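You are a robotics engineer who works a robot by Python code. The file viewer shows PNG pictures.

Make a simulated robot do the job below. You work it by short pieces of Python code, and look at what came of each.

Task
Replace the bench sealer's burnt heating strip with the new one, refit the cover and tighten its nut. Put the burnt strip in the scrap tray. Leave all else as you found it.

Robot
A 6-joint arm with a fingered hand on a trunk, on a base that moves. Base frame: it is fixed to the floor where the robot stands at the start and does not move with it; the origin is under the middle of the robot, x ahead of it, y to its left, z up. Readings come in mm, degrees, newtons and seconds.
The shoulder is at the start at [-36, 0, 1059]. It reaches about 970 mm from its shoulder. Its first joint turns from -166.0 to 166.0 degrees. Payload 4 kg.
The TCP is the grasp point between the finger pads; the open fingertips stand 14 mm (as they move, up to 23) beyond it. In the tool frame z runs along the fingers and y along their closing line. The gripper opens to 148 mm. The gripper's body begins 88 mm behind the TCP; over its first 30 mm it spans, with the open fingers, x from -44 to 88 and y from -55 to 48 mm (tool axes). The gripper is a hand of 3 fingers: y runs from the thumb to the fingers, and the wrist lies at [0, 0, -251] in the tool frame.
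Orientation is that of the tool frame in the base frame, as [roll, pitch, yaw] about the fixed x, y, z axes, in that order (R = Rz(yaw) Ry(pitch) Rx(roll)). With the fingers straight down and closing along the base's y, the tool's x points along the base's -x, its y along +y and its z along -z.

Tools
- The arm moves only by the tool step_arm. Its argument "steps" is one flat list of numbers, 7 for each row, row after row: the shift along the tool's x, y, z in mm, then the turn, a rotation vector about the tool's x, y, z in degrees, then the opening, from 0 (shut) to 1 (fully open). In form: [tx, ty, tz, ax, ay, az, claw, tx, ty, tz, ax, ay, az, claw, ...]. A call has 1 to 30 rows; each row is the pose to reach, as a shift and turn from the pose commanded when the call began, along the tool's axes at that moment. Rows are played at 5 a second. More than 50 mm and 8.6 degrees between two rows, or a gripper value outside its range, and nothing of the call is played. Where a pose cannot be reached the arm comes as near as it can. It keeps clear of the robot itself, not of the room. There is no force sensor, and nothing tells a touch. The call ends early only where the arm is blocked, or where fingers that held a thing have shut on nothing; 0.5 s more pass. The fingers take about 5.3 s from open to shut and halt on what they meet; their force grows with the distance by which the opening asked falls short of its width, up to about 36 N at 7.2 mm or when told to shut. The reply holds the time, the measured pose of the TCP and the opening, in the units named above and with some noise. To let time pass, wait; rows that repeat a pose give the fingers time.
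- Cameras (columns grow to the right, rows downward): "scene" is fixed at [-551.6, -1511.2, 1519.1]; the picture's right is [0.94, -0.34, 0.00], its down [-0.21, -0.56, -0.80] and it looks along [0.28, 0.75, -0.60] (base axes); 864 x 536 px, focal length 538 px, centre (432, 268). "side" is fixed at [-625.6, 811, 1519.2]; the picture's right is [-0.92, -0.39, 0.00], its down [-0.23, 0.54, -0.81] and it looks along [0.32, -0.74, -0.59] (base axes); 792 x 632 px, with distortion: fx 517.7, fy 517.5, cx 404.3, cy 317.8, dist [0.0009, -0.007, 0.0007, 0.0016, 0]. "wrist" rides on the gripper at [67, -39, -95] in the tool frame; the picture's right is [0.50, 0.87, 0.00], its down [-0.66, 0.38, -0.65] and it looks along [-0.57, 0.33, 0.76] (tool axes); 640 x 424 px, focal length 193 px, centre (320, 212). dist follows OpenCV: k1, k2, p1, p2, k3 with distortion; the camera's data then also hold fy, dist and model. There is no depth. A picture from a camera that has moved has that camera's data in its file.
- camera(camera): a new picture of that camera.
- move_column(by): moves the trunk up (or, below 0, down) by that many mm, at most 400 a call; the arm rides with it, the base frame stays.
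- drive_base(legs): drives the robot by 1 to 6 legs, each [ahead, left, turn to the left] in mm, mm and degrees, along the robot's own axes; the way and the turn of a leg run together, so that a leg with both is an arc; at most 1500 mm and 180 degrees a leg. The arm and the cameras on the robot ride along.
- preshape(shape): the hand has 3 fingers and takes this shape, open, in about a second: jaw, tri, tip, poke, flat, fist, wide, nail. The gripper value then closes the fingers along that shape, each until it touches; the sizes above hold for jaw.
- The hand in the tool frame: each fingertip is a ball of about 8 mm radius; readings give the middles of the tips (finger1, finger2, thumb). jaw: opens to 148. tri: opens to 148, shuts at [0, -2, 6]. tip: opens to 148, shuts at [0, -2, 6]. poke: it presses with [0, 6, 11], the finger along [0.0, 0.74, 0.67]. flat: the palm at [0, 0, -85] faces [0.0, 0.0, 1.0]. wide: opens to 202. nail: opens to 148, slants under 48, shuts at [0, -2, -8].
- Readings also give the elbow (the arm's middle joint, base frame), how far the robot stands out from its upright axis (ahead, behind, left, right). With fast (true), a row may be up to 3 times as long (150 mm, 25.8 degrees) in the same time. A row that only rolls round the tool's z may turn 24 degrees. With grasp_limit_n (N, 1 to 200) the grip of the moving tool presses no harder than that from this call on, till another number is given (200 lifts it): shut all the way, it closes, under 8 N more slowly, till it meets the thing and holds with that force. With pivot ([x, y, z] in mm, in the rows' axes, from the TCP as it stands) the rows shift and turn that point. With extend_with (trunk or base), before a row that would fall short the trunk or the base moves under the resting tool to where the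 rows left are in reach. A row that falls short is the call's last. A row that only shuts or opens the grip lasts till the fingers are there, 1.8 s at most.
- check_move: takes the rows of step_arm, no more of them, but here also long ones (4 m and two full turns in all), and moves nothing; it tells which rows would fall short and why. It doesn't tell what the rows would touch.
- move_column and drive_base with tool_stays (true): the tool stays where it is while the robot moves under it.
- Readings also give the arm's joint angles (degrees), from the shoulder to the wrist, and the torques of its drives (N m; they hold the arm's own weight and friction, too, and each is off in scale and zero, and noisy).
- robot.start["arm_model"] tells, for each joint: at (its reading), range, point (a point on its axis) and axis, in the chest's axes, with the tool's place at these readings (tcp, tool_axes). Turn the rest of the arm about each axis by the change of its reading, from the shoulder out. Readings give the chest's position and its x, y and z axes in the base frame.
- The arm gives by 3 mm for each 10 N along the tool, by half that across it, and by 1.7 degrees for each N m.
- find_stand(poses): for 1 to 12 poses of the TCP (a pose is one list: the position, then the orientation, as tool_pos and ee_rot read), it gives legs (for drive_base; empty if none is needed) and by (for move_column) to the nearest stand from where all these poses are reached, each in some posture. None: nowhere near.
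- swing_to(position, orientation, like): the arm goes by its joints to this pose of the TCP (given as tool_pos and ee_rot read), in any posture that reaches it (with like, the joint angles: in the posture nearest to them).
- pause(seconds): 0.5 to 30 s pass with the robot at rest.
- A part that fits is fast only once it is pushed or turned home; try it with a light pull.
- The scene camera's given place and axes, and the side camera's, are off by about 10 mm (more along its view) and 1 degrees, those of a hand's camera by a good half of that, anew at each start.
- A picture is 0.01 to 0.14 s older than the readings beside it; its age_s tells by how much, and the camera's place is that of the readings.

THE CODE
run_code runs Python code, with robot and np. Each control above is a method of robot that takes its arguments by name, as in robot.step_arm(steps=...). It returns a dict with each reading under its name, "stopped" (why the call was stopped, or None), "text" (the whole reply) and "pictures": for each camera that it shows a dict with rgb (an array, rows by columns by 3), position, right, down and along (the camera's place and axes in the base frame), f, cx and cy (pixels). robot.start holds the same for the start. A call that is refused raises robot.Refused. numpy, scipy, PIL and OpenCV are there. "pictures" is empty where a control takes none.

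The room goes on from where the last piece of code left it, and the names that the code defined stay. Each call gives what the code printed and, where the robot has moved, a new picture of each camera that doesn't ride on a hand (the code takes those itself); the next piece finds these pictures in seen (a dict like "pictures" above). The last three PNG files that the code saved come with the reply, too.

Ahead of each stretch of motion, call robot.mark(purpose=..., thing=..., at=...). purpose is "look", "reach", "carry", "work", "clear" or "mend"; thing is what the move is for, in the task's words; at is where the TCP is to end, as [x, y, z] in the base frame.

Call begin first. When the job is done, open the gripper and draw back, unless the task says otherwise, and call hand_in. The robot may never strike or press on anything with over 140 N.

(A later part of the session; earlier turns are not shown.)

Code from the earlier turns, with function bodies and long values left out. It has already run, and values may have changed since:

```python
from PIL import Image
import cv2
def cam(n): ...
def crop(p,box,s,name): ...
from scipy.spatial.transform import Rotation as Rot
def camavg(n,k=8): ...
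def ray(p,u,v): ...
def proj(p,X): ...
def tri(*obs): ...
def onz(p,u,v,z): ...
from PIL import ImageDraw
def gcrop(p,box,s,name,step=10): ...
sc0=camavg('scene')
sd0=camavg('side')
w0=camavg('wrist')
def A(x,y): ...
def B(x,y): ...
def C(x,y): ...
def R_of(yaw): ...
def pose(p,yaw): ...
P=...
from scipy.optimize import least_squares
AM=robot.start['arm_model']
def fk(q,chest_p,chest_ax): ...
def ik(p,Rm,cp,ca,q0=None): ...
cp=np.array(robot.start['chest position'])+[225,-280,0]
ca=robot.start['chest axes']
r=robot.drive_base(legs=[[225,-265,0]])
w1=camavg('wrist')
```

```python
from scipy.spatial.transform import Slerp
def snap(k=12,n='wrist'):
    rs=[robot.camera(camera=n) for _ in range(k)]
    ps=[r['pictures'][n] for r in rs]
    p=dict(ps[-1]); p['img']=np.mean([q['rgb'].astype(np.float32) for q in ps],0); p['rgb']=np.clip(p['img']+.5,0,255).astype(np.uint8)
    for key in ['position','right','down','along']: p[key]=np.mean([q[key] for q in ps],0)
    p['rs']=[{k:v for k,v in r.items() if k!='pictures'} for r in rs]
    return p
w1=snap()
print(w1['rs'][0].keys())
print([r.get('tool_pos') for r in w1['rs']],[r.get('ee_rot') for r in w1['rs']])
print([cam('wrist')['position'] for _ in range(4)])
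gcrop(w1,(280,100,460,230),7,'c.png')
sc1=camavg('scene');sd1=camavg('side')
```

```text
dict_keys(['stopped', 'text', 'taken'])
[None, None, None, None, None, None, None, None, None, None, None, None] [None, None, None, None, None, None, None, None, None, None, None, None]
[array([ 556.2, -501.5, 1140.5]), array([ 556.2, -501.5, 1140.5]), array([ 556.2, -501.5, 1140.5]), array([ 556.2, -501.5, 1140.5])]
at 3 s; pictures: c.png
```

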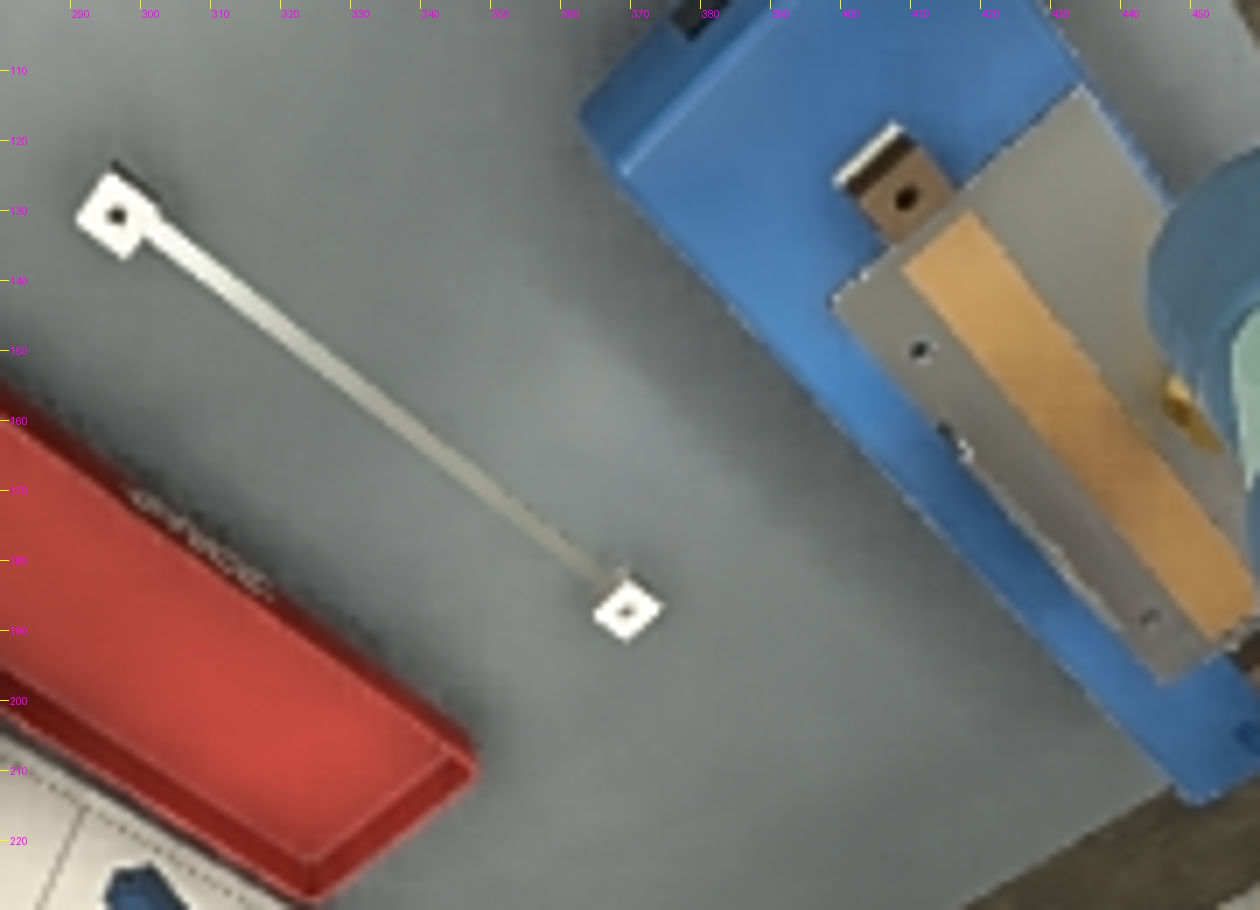

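```python
def D(x,y):return (w1,280+x/7,100+y/7)
print('newR',tri(D(117,215),(w0,132.3,162.2)))
print('newL',tri(D(627,610),C(339,692)))
print('endR',tri(D(906,198),C(181,382)))
print('pinR',tri(D(921,349),C(319,497)))
print('pinL',tri(D(1150,618),C(694,716)))
print('covFR',tri(D(1082,87),C(305,288)))
print('covBR',tri(D(831,303),C(209,463)))
print('covBL',tri(D(1166,685),C(750,773)))
cmd={'p':np.array([623.3,-462.8,1045.2]),'R':R_of(0.2),'g':1.0,'yaw':0.2}
LOG=[]
def rows_for(poses):
    out=[]
    for p,R,g in poses:
        out+=list(cmd['R'].inv().apply(np.array(p)-cmd['p']))+list((cmd['R'].inv()*R).as_rotvec(degrees=True))+[g]
    return [float(x) for x in out]
def play(poses,yaw=None,**kw):
    r=robot.step_arm(steps=rows_for(poses),**kw)
    p,R,g=poses[-1]; cmd.update(p=np.array(p,float),R=R,g=g)
    if yaw is not None: cmd['yaw']=yaw
    Rm=Rot.from_euler('xyz',r['ee_rot'],degrees=True)
    LOG.append((dict(cmd),{k:v for k,v in r.items() if k!='pictures'}))
    print('t',r['clock'],'stopped',r['stopped'],'pos',r['tool_pos'],'err',(np.array(r['tool_pos'])-p).round(1),'rerr',(Rm*R.inv()).as_rotvec(degrees=True).round(2),'grip',r['grip_width'])
    print('  q',r['joint angles'],'tau',r['joint torques'],'tips',r['fingertips'])
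    return r
def path(p,yaw=None,g=None,n=None,via=(),v=35,w=8):
    pts=np.array([cmd['p']]+[np.array(a,float) for a in via]+[np.array(p,float)])
    yaw=cmd['yaw'] if yaw is None else yaw; g=cmd['g'] if g is None else g
    for _ in range(3 if len(via) else 0):   # round the corners
        q=[pts[0]]
        for a,b in zip(pts[:-1],pts[1:]): q+= [.75*a+.25*b,.25*a+.75*b]
        pts=np.array(q+[pts[-1]])
    s=np.r_[0,np.cumsum(np.linalg.norm(np.diff(pts,axis=0),axis=1))]
    if n is None: n=int(max(1,np.ceil(s[-1]/v),np.ceil(abs(yaw-cmd['yaw'])/w)))
    out=[]
    for i in range(1,n+1):
        t=i/n
        pp=np.array([np.interp(t*s[-1],s,pts[:,k]) for k in range(3)]) if s[-1]>1e-6 else pts[-1]
        out.append((pp,R_of(cmd['yaw']+(yaw-cmd['yaw'])*t),cmd['g']+(g-cmd['g'])*t))
    return out
def go(p,yaw=None,g=None,n=None,via=(),v=35,w=8,**kw):
    return play(path(p,yaw,g,n,via,v,w),yaw=yaw,**kw)
print(robot.check_move(steps=rows_for(path((610,-345,945),-110)))['text'])
```

```text
newR (array([ 681.4, -478.1,  777.6]), [1.9, 1.9])
newL (array([ 712.1, -281.3,  774.4]), [2.6, 2.6])
endR (array([ 572.5, -331.9,  829.8]), [1.9, 1.9])
pinR (array([ 596.6, -296.4,  820.7]), [2.1, 2.1])
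pinL (array([ 620.3, -177.3,  819.1]), [2.6, 2.6])
covFR (array([ 537.3, -312.3,  821.4]), [1.8, 1.8])
covBR (array([ 599.4, -324.2,  821.7]), [2.4, 2.4])
covBL (array([ 633.6, -152.5,  819.4]), [2.9, 2.9])
every row is in reach
fingertips at the last pose, as now bent (base frame): [[673.0, -294.0, 939.0], [624.0, -427.0, 939.0], [533.0, -318.0, 939.0]]
at 3 s; pictures: scene, side
```

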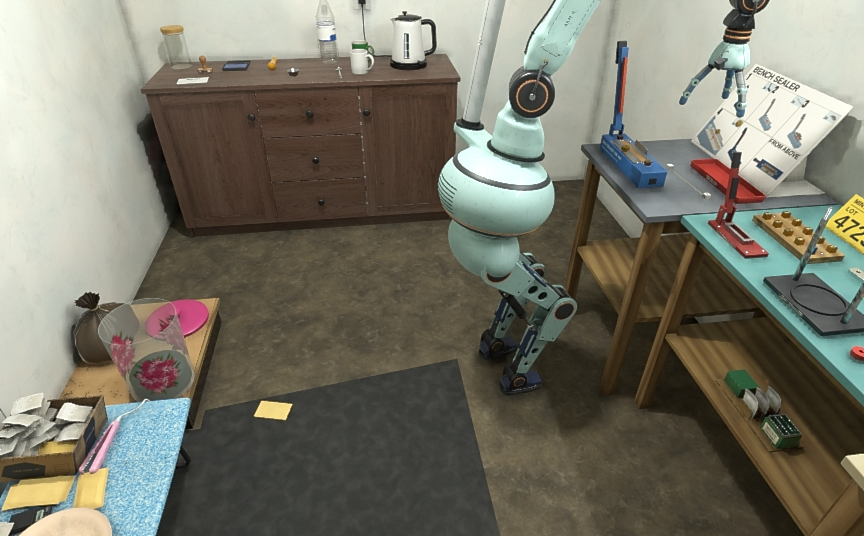

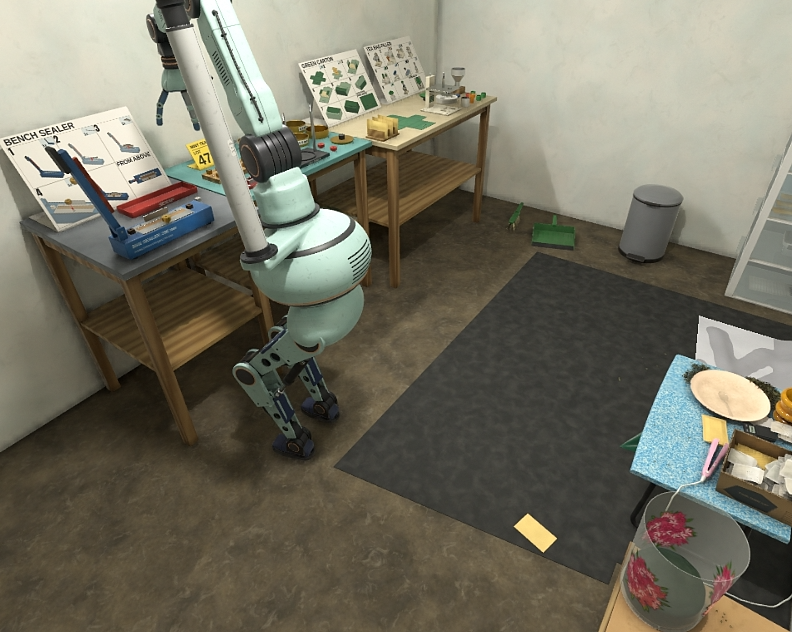

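```python
robot.mark(purpose='reach',thing="cover's nut",at=[568,-228,836])
r=go((600,-350,955),-100,0.7)
w2=snap(); w2['cmd']=dict(cmd); w2['r']=r; crop(w2,(0,0,640,424),2,'c.png'); print(w2['position'])
sc2=camavg('scene');sd2=camavg('side')
crop(sc2,(580,20,800,220),5,'a.png')
```

```text
t 6.2 stopped None pos [600.5, -352.5, 953.7] err [ 0.5 -2.5 -1.3] rerr [-0.04 -0.2  -0.4 ] grip 100.1
  q [12.4, 6.7, 0.0, 115.3, 2.8, 48.1, -3.7] tau [0.76, -13.36, -0.82, -5.96, 0.06, 0.01, -0.03] tips [[50.4, 30.0, 6.3], [-50.5, 30.4, 5.9], [0.1, -60.6, 5.6]]
[ 574.2 -277.9 1050.3]
at 6 s; pictures: scene, side, c.png, a.png
```

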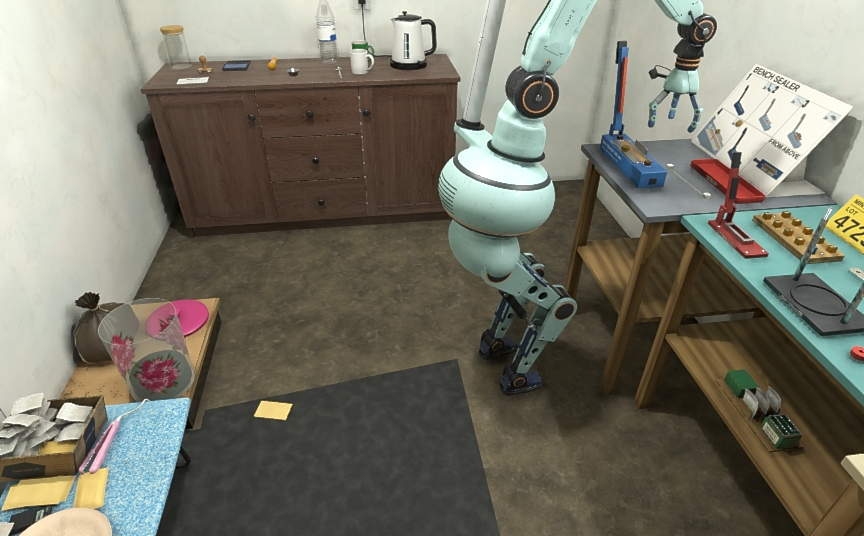

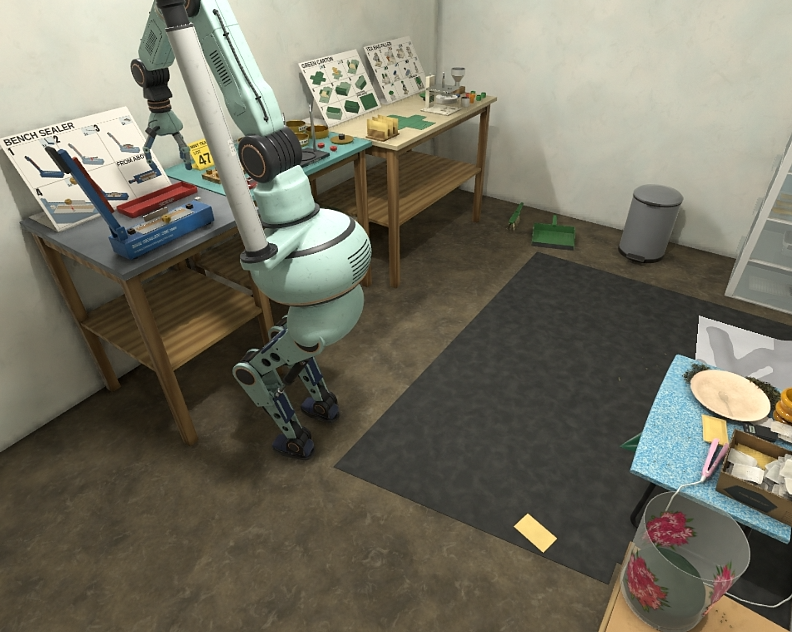

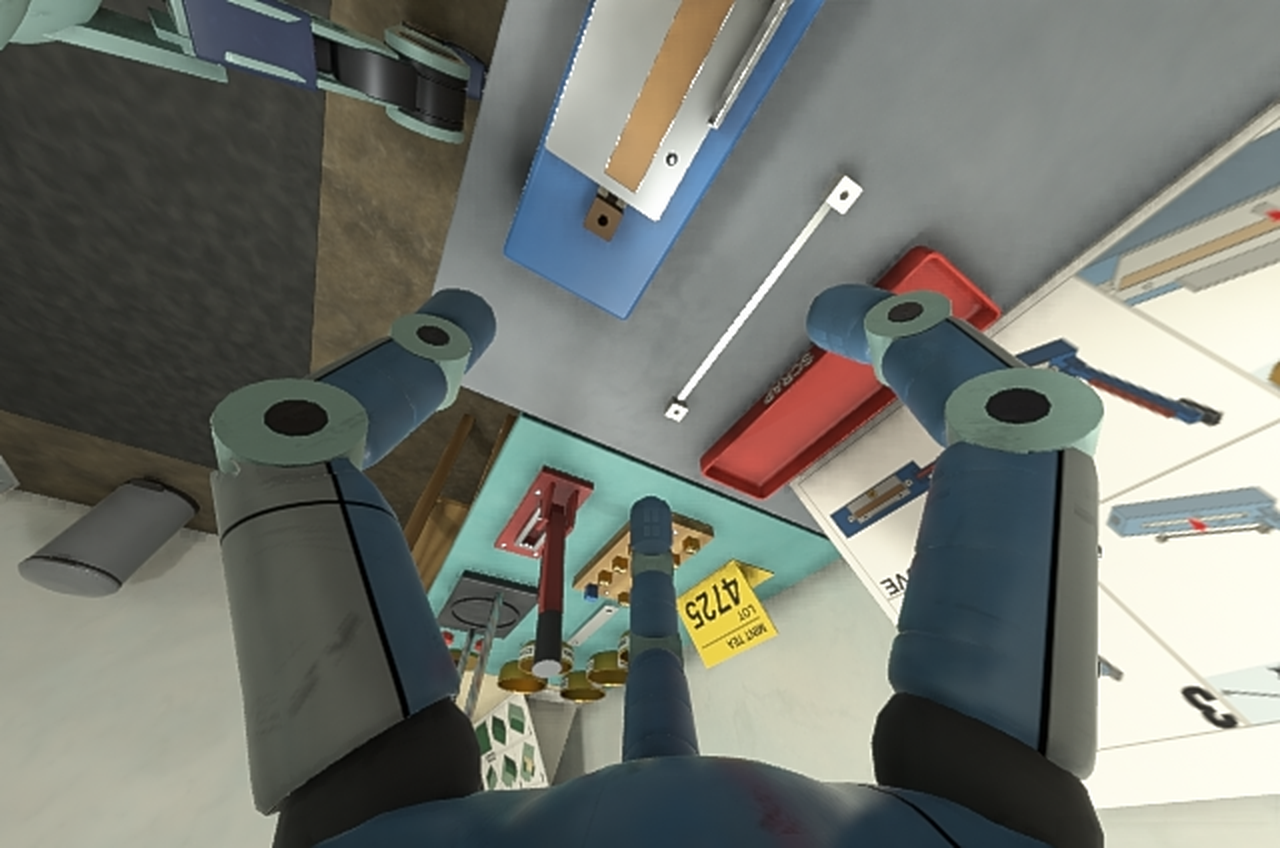

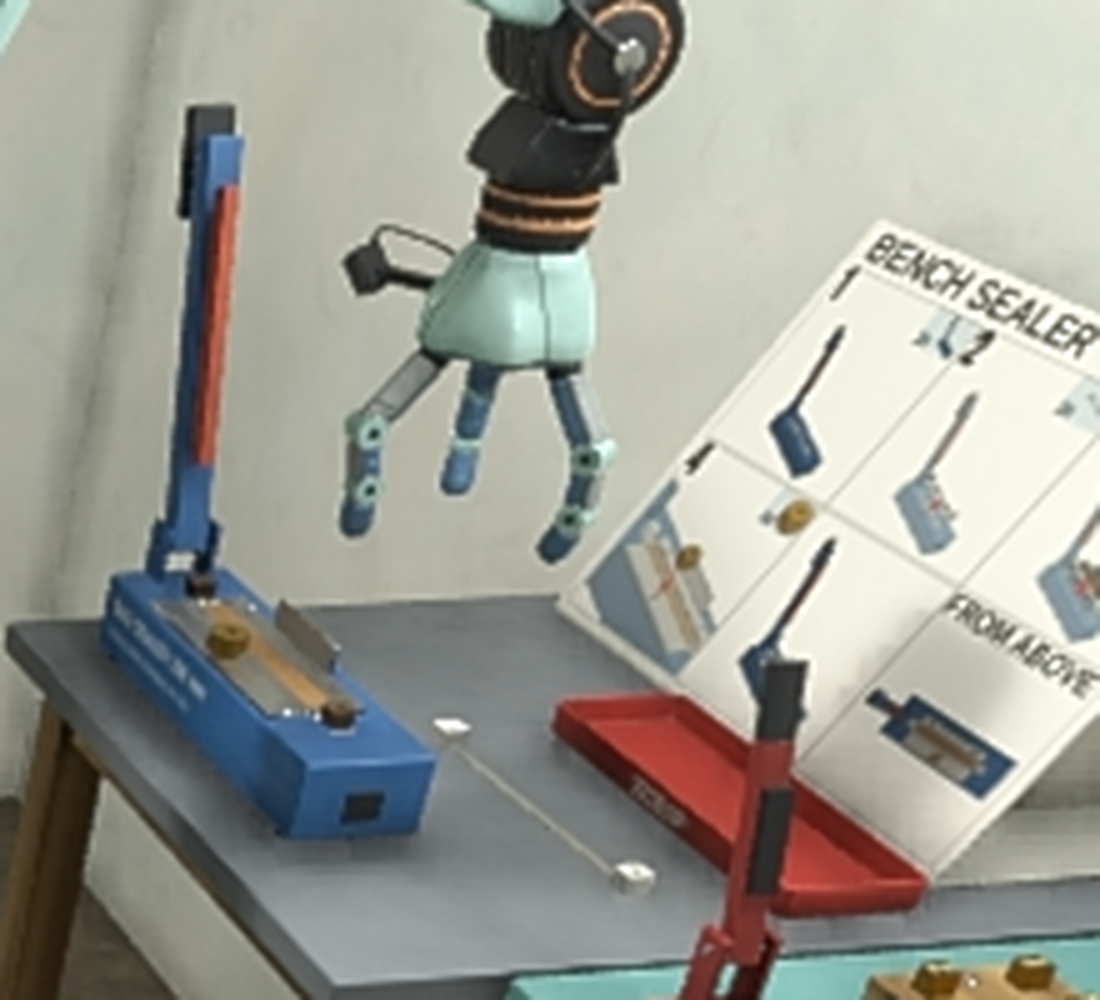

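```python
W={0:w0,1:w1,2:w2}
def shot(i,r,k=12):
    p=snap(k); p['cmd']=dict(cmd); p['r']=r; W[i]=p; return p
a=np.radians(40.8)
rt=np.array([.5,np.sqrt(3)/2,0]); h=np.array([-np.sqrt(3)/2,.5,0])
RC=np.stack([rt,h*np.cos(a)-np.array([0,0,1])*np.sin(a),h*np.sin(a)+np.array([0,0,1])*np.cos(a)],1); PC=np.array([67.1,-38.75,-95.])
def tool_from_cam(p):
    Rc=Rot.from_matrix(np.stack([p['right'],p['down'],p['along']],1)).as_matrix(); Rt=Rc@RC.T
    return p['position']-Rt@PC,Rot.from_matrix(Rt)
r=go((580,-270,900),-170,0.45)
w3=shot(3,r); crop(w3,(0,0,640,424),2,'c.png')
for i in W:
    p,R=tool_from_cam(W[i]); print(i,p.round(1),R.as_euler('xyz',degrees=True).round(2))
print(tool_from_cam(r['pictures']['wrist'])[0] if 'wrist' in r['pictures'] else r['pictures'].keys())
```

```text
t 8.4 stopped None pos [580.2, -271.6, 897.7] err [ 0.2 -1.6 -2.3] rerr [ 0.   0.  -0.1] grip 66.1
  q [0.8, 8.8, 0.0, 123.7, 0.4, 37.4, 79.2] tau [0.95, -13.95, -0.7, -4.54, 0.19, -0.08, -0.05] tips [[34.4, 22.0, 6.3], [-34.8, 21.1, 5.7], [-0.5, -41.8, 6.1]]
0 [ 404.2 -197.8 1045.2] [-1.8000e+02  7.0000e-02  1.7992e+02]
1 [ 623.3 -462.6 1045.6] [-1.7995e+02  8.0000e-02 -1.7983e+02]
2 [ 600.4 -350.9  955.4] [1.799e+02 1.000e-02 7.967e+01]
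3 [ 580.5 -270.6  899.4] [-1.7991e+02  9.0000e-02  9.9200e+00]
dict_keys([])
at 8 s; pictures: scene, side, c.png
```

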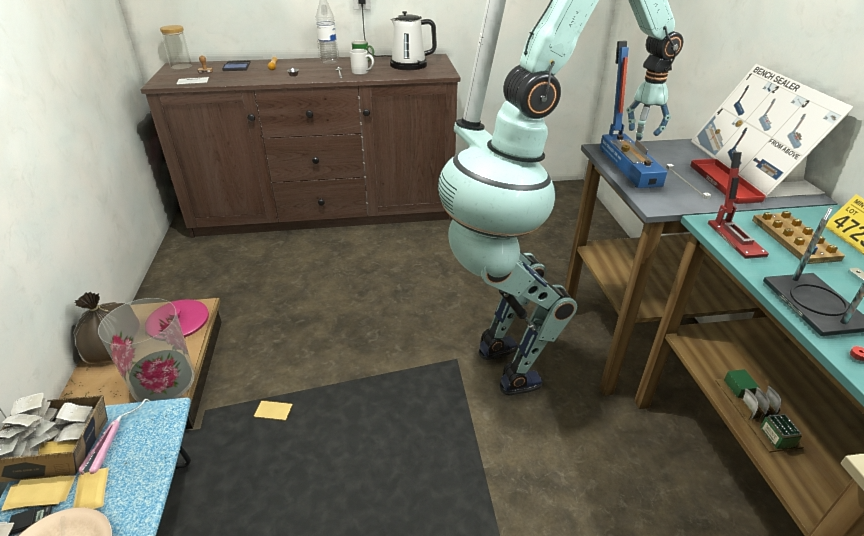

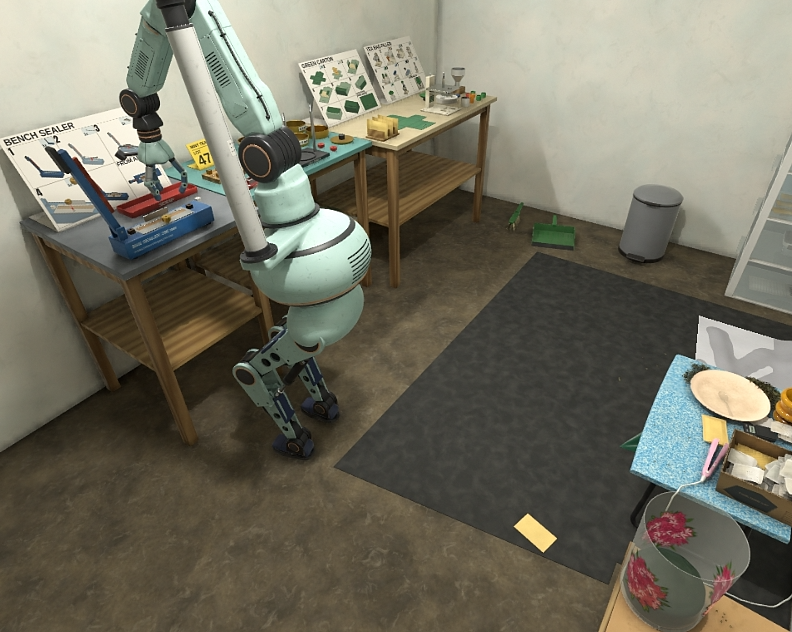

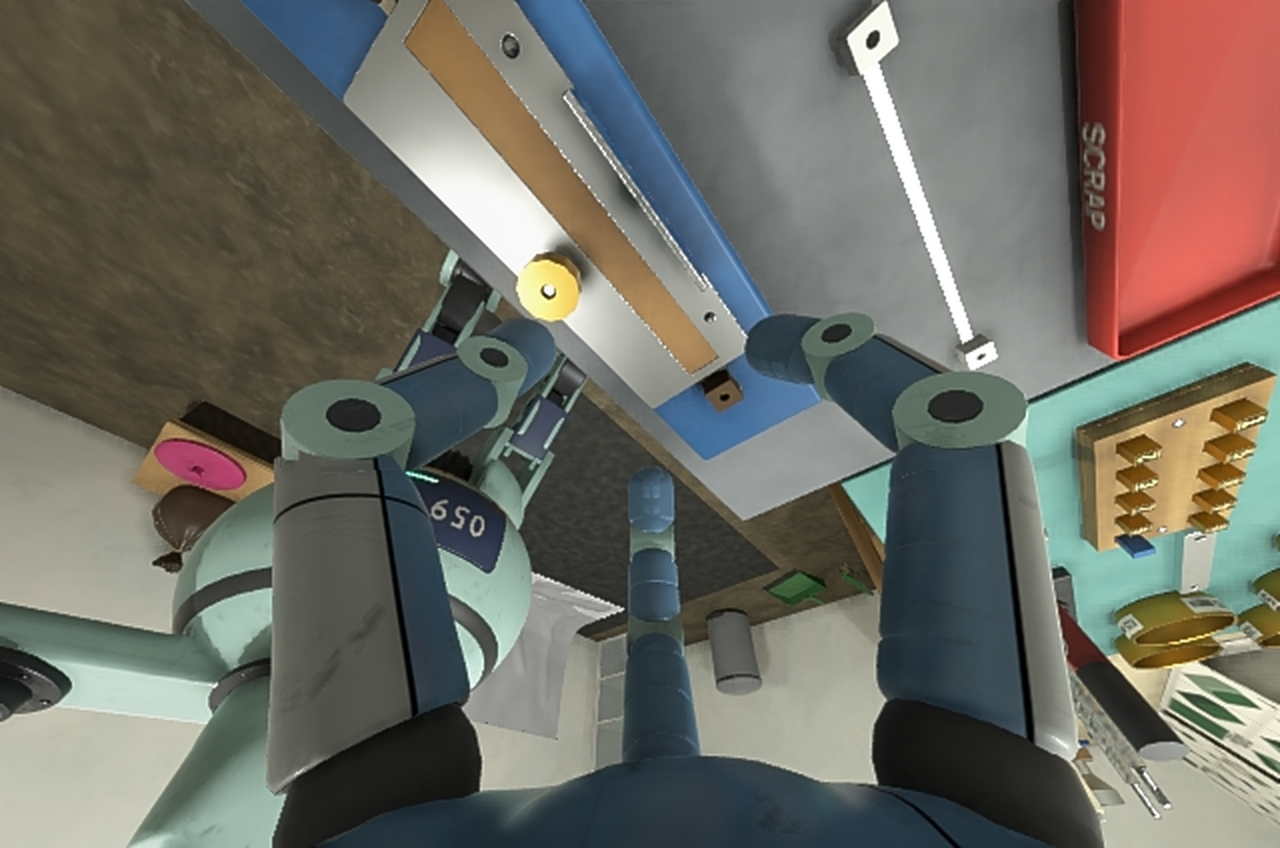

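```python
def tiles(items,name,half=14,s=10,cols=5):
    n=len(items);rows=(n+cols-1)//cols;S=2*half*s
    im=Image.new('RGB',(cols*S,rows*S));d=ImageDraw.Draw(im)
    for i,(lab,p,u,v) in enumerate(items):
        M=np.array([[1/s,0,u-half-.5+.5/s],[0,1/s,v-half-.5+.5/s]])
        t=cv2.warpAffine(p['rgb'],M,(S,S),flags=cv2.INTER_CUBIC|cv2.WARP_INVERSE_MAP)
        x,y=(i%cols)*S,(i//cols)*S; im.paste(Image.fromarray(t),(x,y))
        cx,cy=x+S/2,y+S/2
        d.line([cx-5,cy,cx+5,cy],fill=(255,0,0));d.line([cx,cy-5,cx,cy+5],fill=(255,0,0))
        d.rectangle([x,y,x+S,y+S],outline=(0,0,0)); d.text((x+3,y+3),f'{lab} {u:.1f},{v:.1f}',fill=(255,0,255))
    im.save(name)
def uvC(x,y): return (180+x/7,110+y/7)
def uvD(x,y): return (280+x/7,100+y/7)
O={ 'newR':{0:(132.3,162.2),1:uvD(117,215),2:(338,206),3:(490.7,178)},
'newL':{0:uvC(339,692),1:uvD(627,610),2:(422.3,97.8),3:(436.6,20)},
'endR':{0:uvC(181,382),1:uvD(906,198),2:(301.6,110.6),3:(362.5,198.8)},
'pinR':{0:uvC(319,497),1:uvD(921,349),2:(335.8,79.6),3:(355,158.6)},
'pinL':{0:uvC(694,716),1:uvD(1150,618),3:(255.5,22.8)},
'covFR':{0:uvC(305,288),1:uvD(1082,87),2:(272.3,74),3:(327,204.5)},
'covBR':{0:uvC(209,463),1:uvD(831,303),2:(328.3,110.8)},
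'covFL':{0:uvC(870,657),3:(172,49.5)},
'nut':{0:uvC(586,547),3:(274.3,145.8)},
'tapeFR':{0:uvC(283,385),1:uvD(970,210),2:(302,86.2),3:(345.5,188)},
'tapeBR':{0:uvC(253,432),1:uvD(903,267),2:(318.3,96.5),3:(359.3,179.5)},
'tapeFL':{0:uvC(795,703),3:(202,21)},
}
it=[(f'{k}{i}',W[i],*uv) for k,o in O.items() for i,uv in o.items()]
tiles(it[:20],'a.png',half=10,s=13);tiles(it[20:],'b.png',half=10,s=13)
```

```text
at 8 s; pictures: a.png, b.png
```

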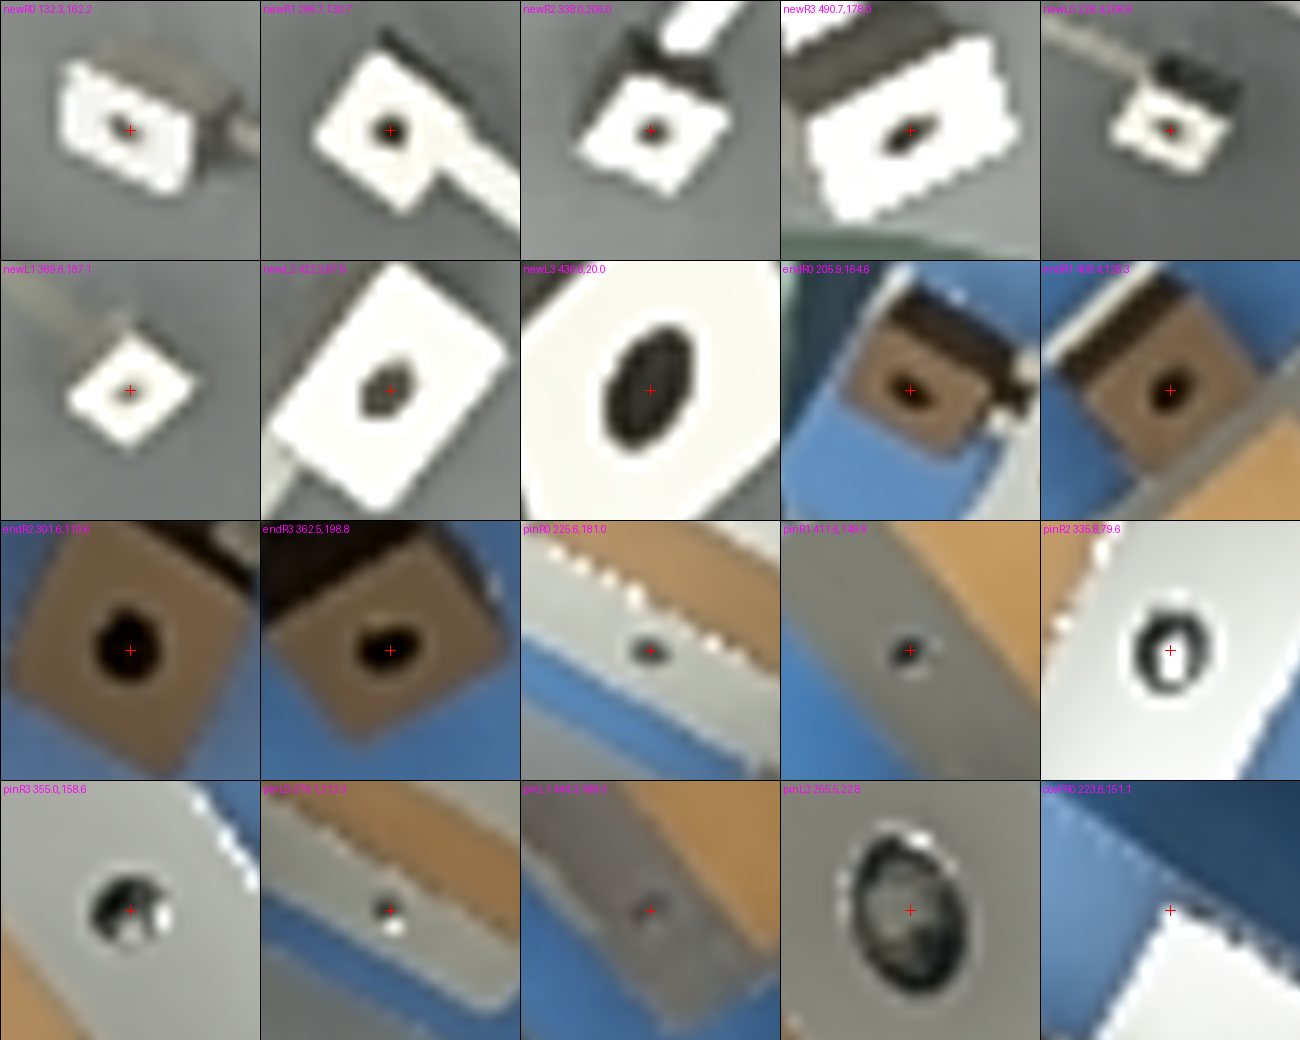

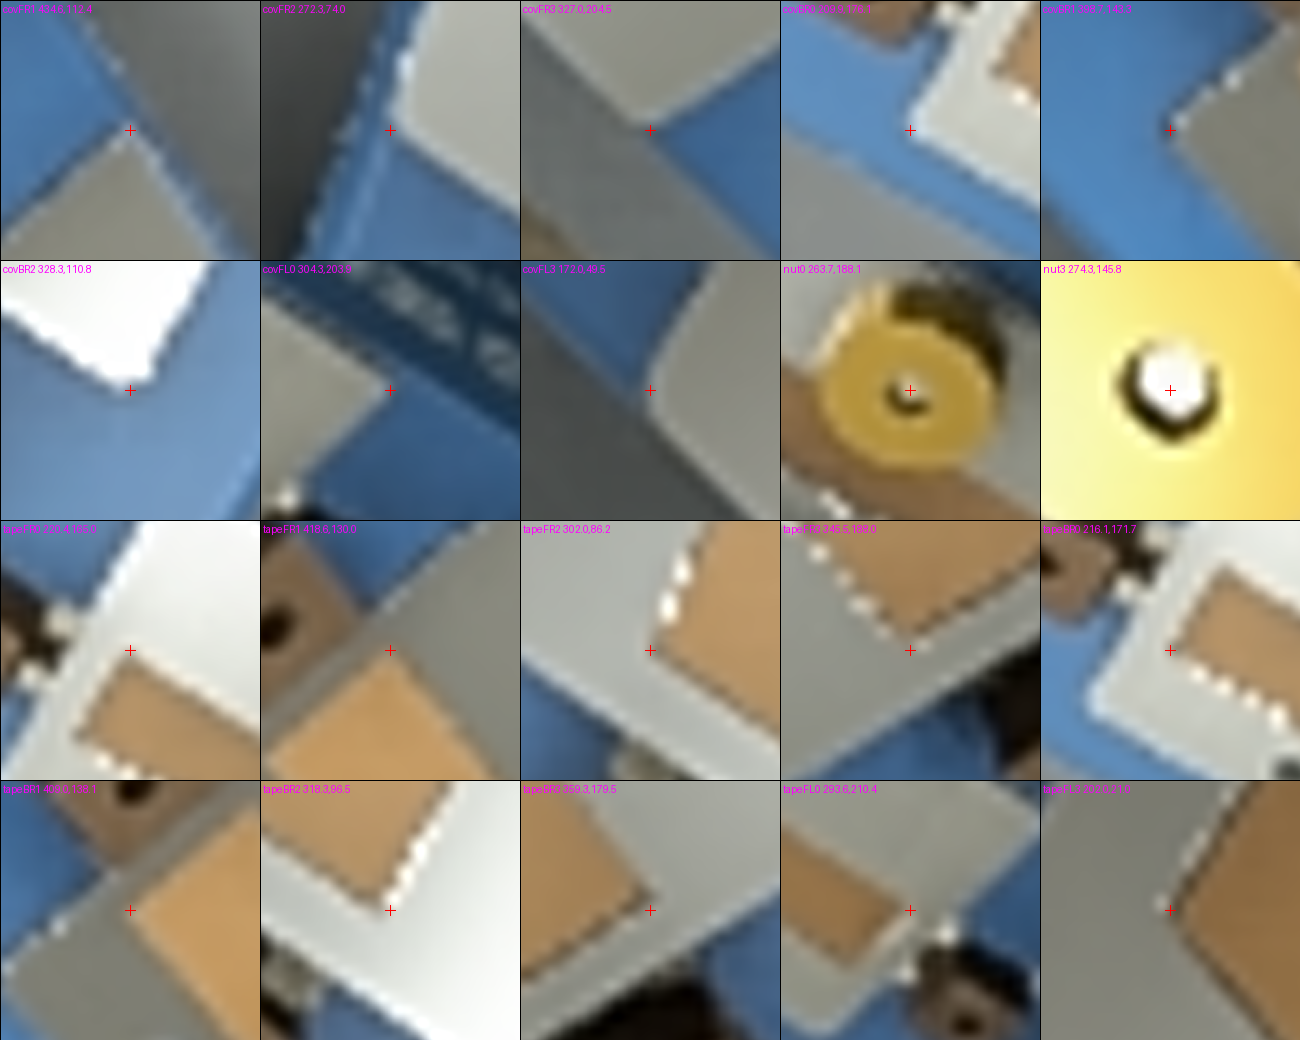

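```python
O['newR'][0]=(132.0,162.1);O['newR'][2]=(338.2,206.1);O['newR'][3]=(490.5,178.3);O['newL'][2]=(422.1,97.8);O['newL'][3]=(436.5,19.8)
O['endR'][2]=(301.4,110.4);O['endR'][3]=(362.4,198.7);O['pinL'][3]=(255.5,23.1);O['tapeBR'][2]=(317.8,96.6);O['tapeFR'][3]=(345.5,187.6)
O['tapeFR'][0]=(220.3,165.2);O['tapeFL'][0]=(293.2,210.3)
def mkcam(i,e,d=np.zeros(6),src=None):
    s=W[i] if src is None else src
    p,R=tool_from_cam(s); p=p+d[:3]; R=Rot.from_rotvec(np.radians(d[3:]))*R
    Rc=R.as_matrix()@RC@Rot.from_rotvec(np.radians(e[3:6])).as_matrix()
    return dict(position=p+R.apply(PC+e[:3]),right=Rc[:,0],down=Rc[:,1],along=Rc[:,2],f=193.1+(e[6] if len(e)>6 else 0),cx=320.,cy=212.,rgb=s['rgb'],tp=p,tR=R)
SAMEZ=[('newR','newL'),('pinR','pinL')]
def BA(verbose=True):
    global E,PT,CM
    ks=[k for k in O if len(O[k])>1]; vs=sorted({i for k in ks for i in O[k]})
    X0=np.array([tri(*[(W[i],*uv) for i,uv in O[k].items()])[0] for k in ks])
    def un(x): return x[:7],x[7:7+6*len(vs)].reshape(-1,6),x[7+6*len(vs):].reshape(-1,3)
    def f(x):
        e,ds,X=un(x); cs={i:mkcam(i,e,d) for i,d in zip(vs,ds)}; res=[]
        for k,Xk in zip(ks,X):
            sg=.5 if k[:3] in('cov','tap','tab') else .2
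            for i,uv in O[k].items(): res+=list((proj(cs[i],Xk)-uv)/sg)
        for a,b in SAMEZ:
            if a in ks and b in ks: res.append((X[ks.index(a),2]-X[ks.index(b),2])/.2)
        res+=list(e/[5,5,5,.6,.6,.6,.3])
        for i,d in zip(vs,ds): res+=list(d/[.5,.5,.5,.1,.1,.1]/(3 if i==0 else 1))
        return np.array(res)
    s=least_squares(f,np.r_[np.zeros(7+6*len(vs)),X0.ravel()])
    E,ds,X=un(s.x); sd=np.sqrt(np.diag(np.linalg.inv(s.jac.T@s.jac))); se,_,sX=un(sd)
    PT=dict(zip(ks,X)); CM={i:mkcam(i,E,d) for i,d in zip(vs,ds)}
    print('cost',2*s.cost,'dof',len(s.fun)-len(s.x)); print('E',E.round(2),'+-',se.round(2))
    if verbose:
        for i,d in zip(vs,ds): print(i,d.round(2))
        for k,x,q in zip(ks,X,sX): print(k,x.round(1),q.round(1),[round(float(np.linalg.norm(proj(CM[i],x)-uv)),1) for i,uv in O[k].items()])
BA()
```

```text
cost 16.038686980423943 dof 46
E [-1.82 -4.3   0.08  0.01  0.37  0.64  0.01] +- [0.77 0.71 5.   0.13 0.18 0.21 0.29]
0 [ 0.03 -0.59 -0.16  0.01  0.17  0.01]
1 [-0.11 -0.03  0.04  0.    0.   -0.05]
2 [ 0.23 -0.07 -0.18 -0.02 -0.01  0.03]
3 [-0.12  0.17  0.15 -0.   -0.01  0.01]
newR [ 680.9 -480.   772. ] [0.8 0.7 5.2] [0.0, 0.1, 0.1, 0.0]
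newL [ 712.2 -282.3  772. ] [0.6 0.6 5.2] [0.0, 0.2, 0.1, 0.1]
endR [ 571.6 -332.9  828.7] [0.4 0.4 5.1] [0.0, 0.1, 0.1, 0.1]
pinR [ 596.2 -297.3  819.7] [0.5 0.4 5.1] [0.1, 0.1, 0.1, 0.1]
pinL [ 620.2 -179.2  819.7] [0.8 0.8 5.1] [0.2, 0.1, 0.1]
covFR [ 536.5 -313.2  820.7] [0.6 0.6 5.1] [0.0, 0.2, 0.2, 0.3]
covBR [ 599.  -325.6  820.5] [0.6 0.6 5.2] [0.3, 0.3, 0.3]
covFL [ 572.1 -141.7  820.7] [1.1 1.1 5.2] [0.0, 0.0]
nut [ 564.9 -229.4  835.3] [0.7 0.6 5.1] [0.0, 0.0]
tapeFR [ 566.5 -313.4  820.2] [0.5 0.5 5.2] [0.4, 0.2, 0.4, 0.2]
tapeBR [ 583.7 -316.9  821. ] [0.5 0.5 5.2] [0.3, 0.2, 0.4, 0.4]
tapeFL [ 599.6 -153.2  821.4] [1.  1.  5.3] [0.8, 0.2]
at 8 s; pictures: none, as the robot has not moved
```

```python
def toolcam(e):
    Rc=RC@Rot.from_rotvec(np.radians(e[3:6])).as_matrix()
    return dict(position=PC+e[:3],right=Rc[:,0],down=Rc[:,1],along=Rc[:,2],f=193.1,cx=320.,cy=212.)
def sph_outline(c,X,r):
    d=np.array(X)-c['position'];L=np.linalg.norm(d);d/=L
    a=np.cross(d,[0,0,1.]);a/=np.linalg.norm(a);b=np.cross(d,a);t=np.linspace(0,2*np.pi,60)[:,None]
    s=r/L
    return proj(c,c['position']+100*(d*np.sqrt(1-s*s)+s*(a*np.cos(t)+b*np.sin(t))))
def overlay(p,polys,box,s,name=None,step=10):
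    im=Image.fromarray(p['rgb']).crop(box); im=im.resize((int(im.width*s),int(im.height*s)),Image.BICUBIC); d=ImageDraw.Draw(im)
    for q in polys:
        q=(np.atleast_2d(q)-box[:2])*s
        if len(q)==1: x,y=q[0]; d.line([x-5,y,x+5,y],fill=(255,0,0));d.line([x,y-5,x,y+5],fill=(255,0,0))
        else: d.line([tuple(a) for a in q],fill=(255,0,0))
    for u in range((box[0]//step+1)*step,box[2],step):
        x=(u-box[0])*s; d.line([x,0,x,8],fill=(255,255,0)); d.text((x+2,8),str(u),fill=(255,0,255))
    for v in range((box[1]//step+1)*step,box[3],step):
        y=(v-box[1])*s; d.line([0,y,8,y],fill=(255,255,0)); d.text((10,y-5),str(v),fill=(255,0,255))
    if name: im.save(name)
    return im
c=toolcam(E)
overlay(w3,[sph_outline(c,t,8) for t in w3['r']['fingertips']],(220,140,440,290),6,'a.png')
overlay(w2,[sph_outline(c,t,8) for t in w2['r']['fingertips']],(180,130,490,300),4.5,'b.png')
overlay(w1,[sph_outline(c,t,8) for t in robot.start['fingertips']],(140,100,520,310),3.7,'c.png')
```

```text
at 8 s; pictures: a.png, b.png, c.png
```

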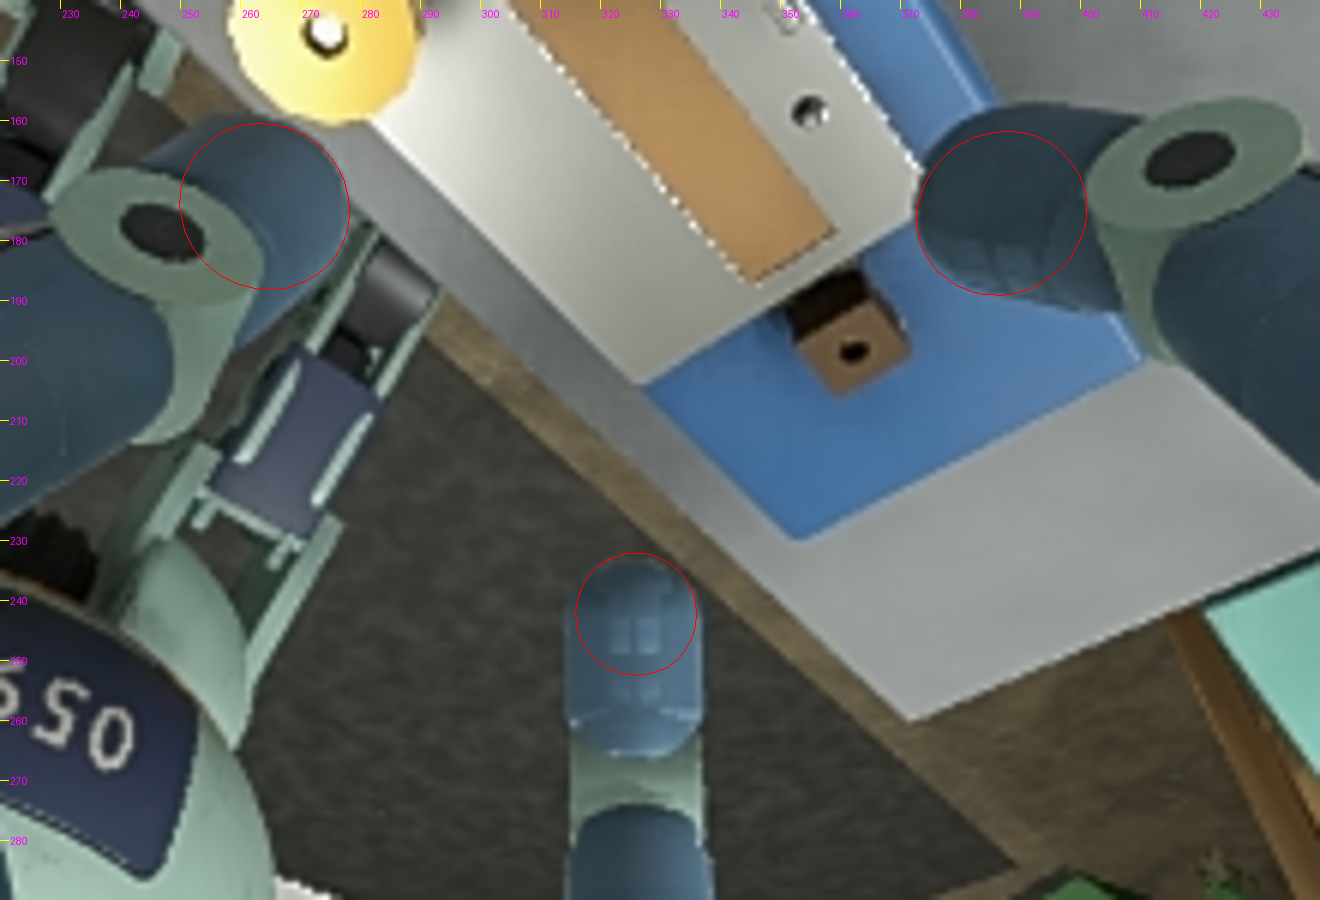

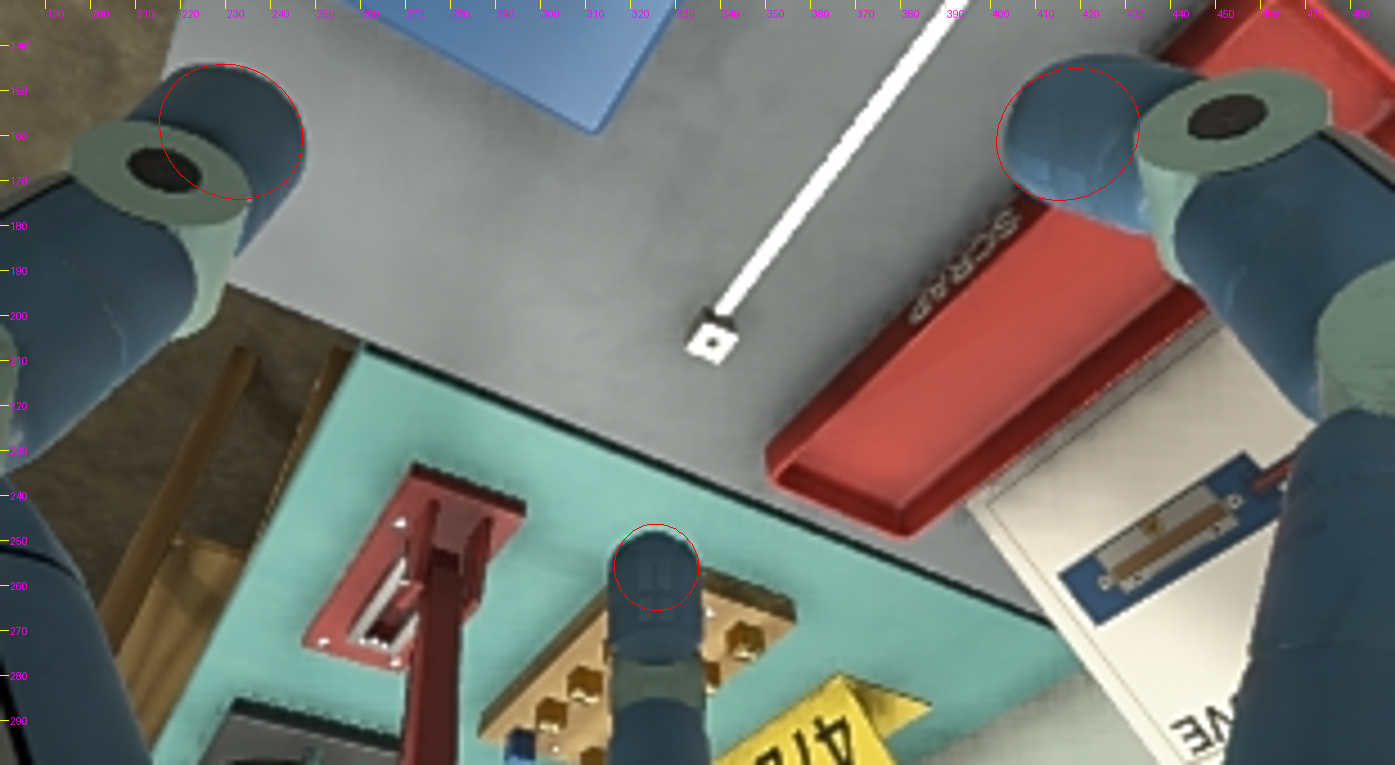

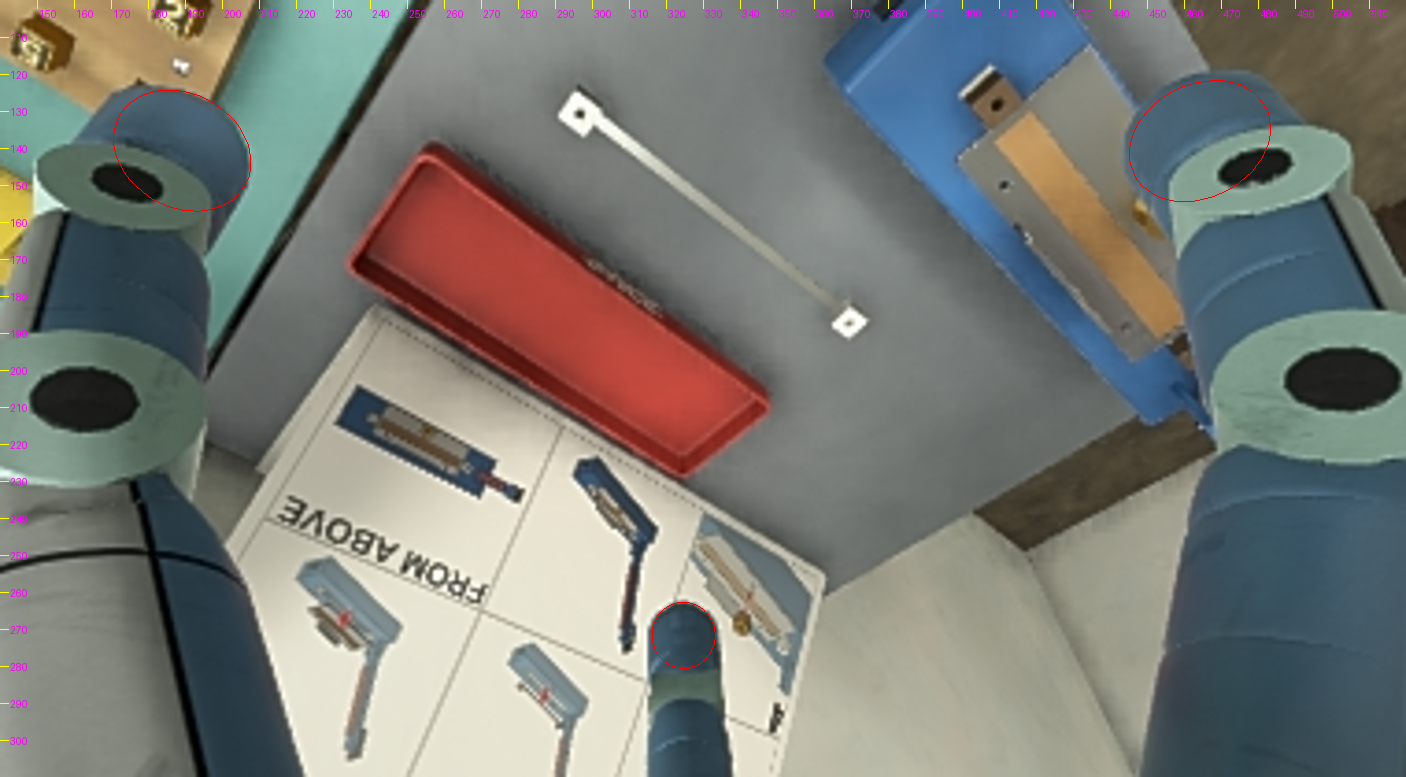

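```python
robot.mark(purpose='reach',thing="cover's nut",at=[565,-229,837])
r=go((564.6,-228.6,860),-246,0.29)
w4=shot(4,r); crop(w4,(0,0,640,424),2,'c.png'); print(tool_from_cam(w4)[0])
c=mkcam(4,E)
it=[(k,w4,*proj(c,X)) for k,X in PT.items()]
tiles(it,'a.png',half=10,s=13)
gcrop(w4,(270,130,380,230),10,'b.png')
```

```text
t 10.7 stopped None pos [564.3, -228.9, 860.6] err [-0.3 -0.3  0.6] rerr [-0.13  0.05  0.1 ] grip 44.1
  q [-5.8, 12.5, 0.0, 127.4, -2.1, 30.2, 163.7] tau [0.61, -14.25, -0.71, -4.22, 0.14, -0.07, -0.06] tips [[25.1, 13.4, 5.5], [-25.9, 15.3, 6.0], [-0.3, -29.3, 6.3]]
[ 564.51792222 -229.69744442  860.02725193]
at 11 s; pictures: scene, side, c.png, a.png, b.png
```

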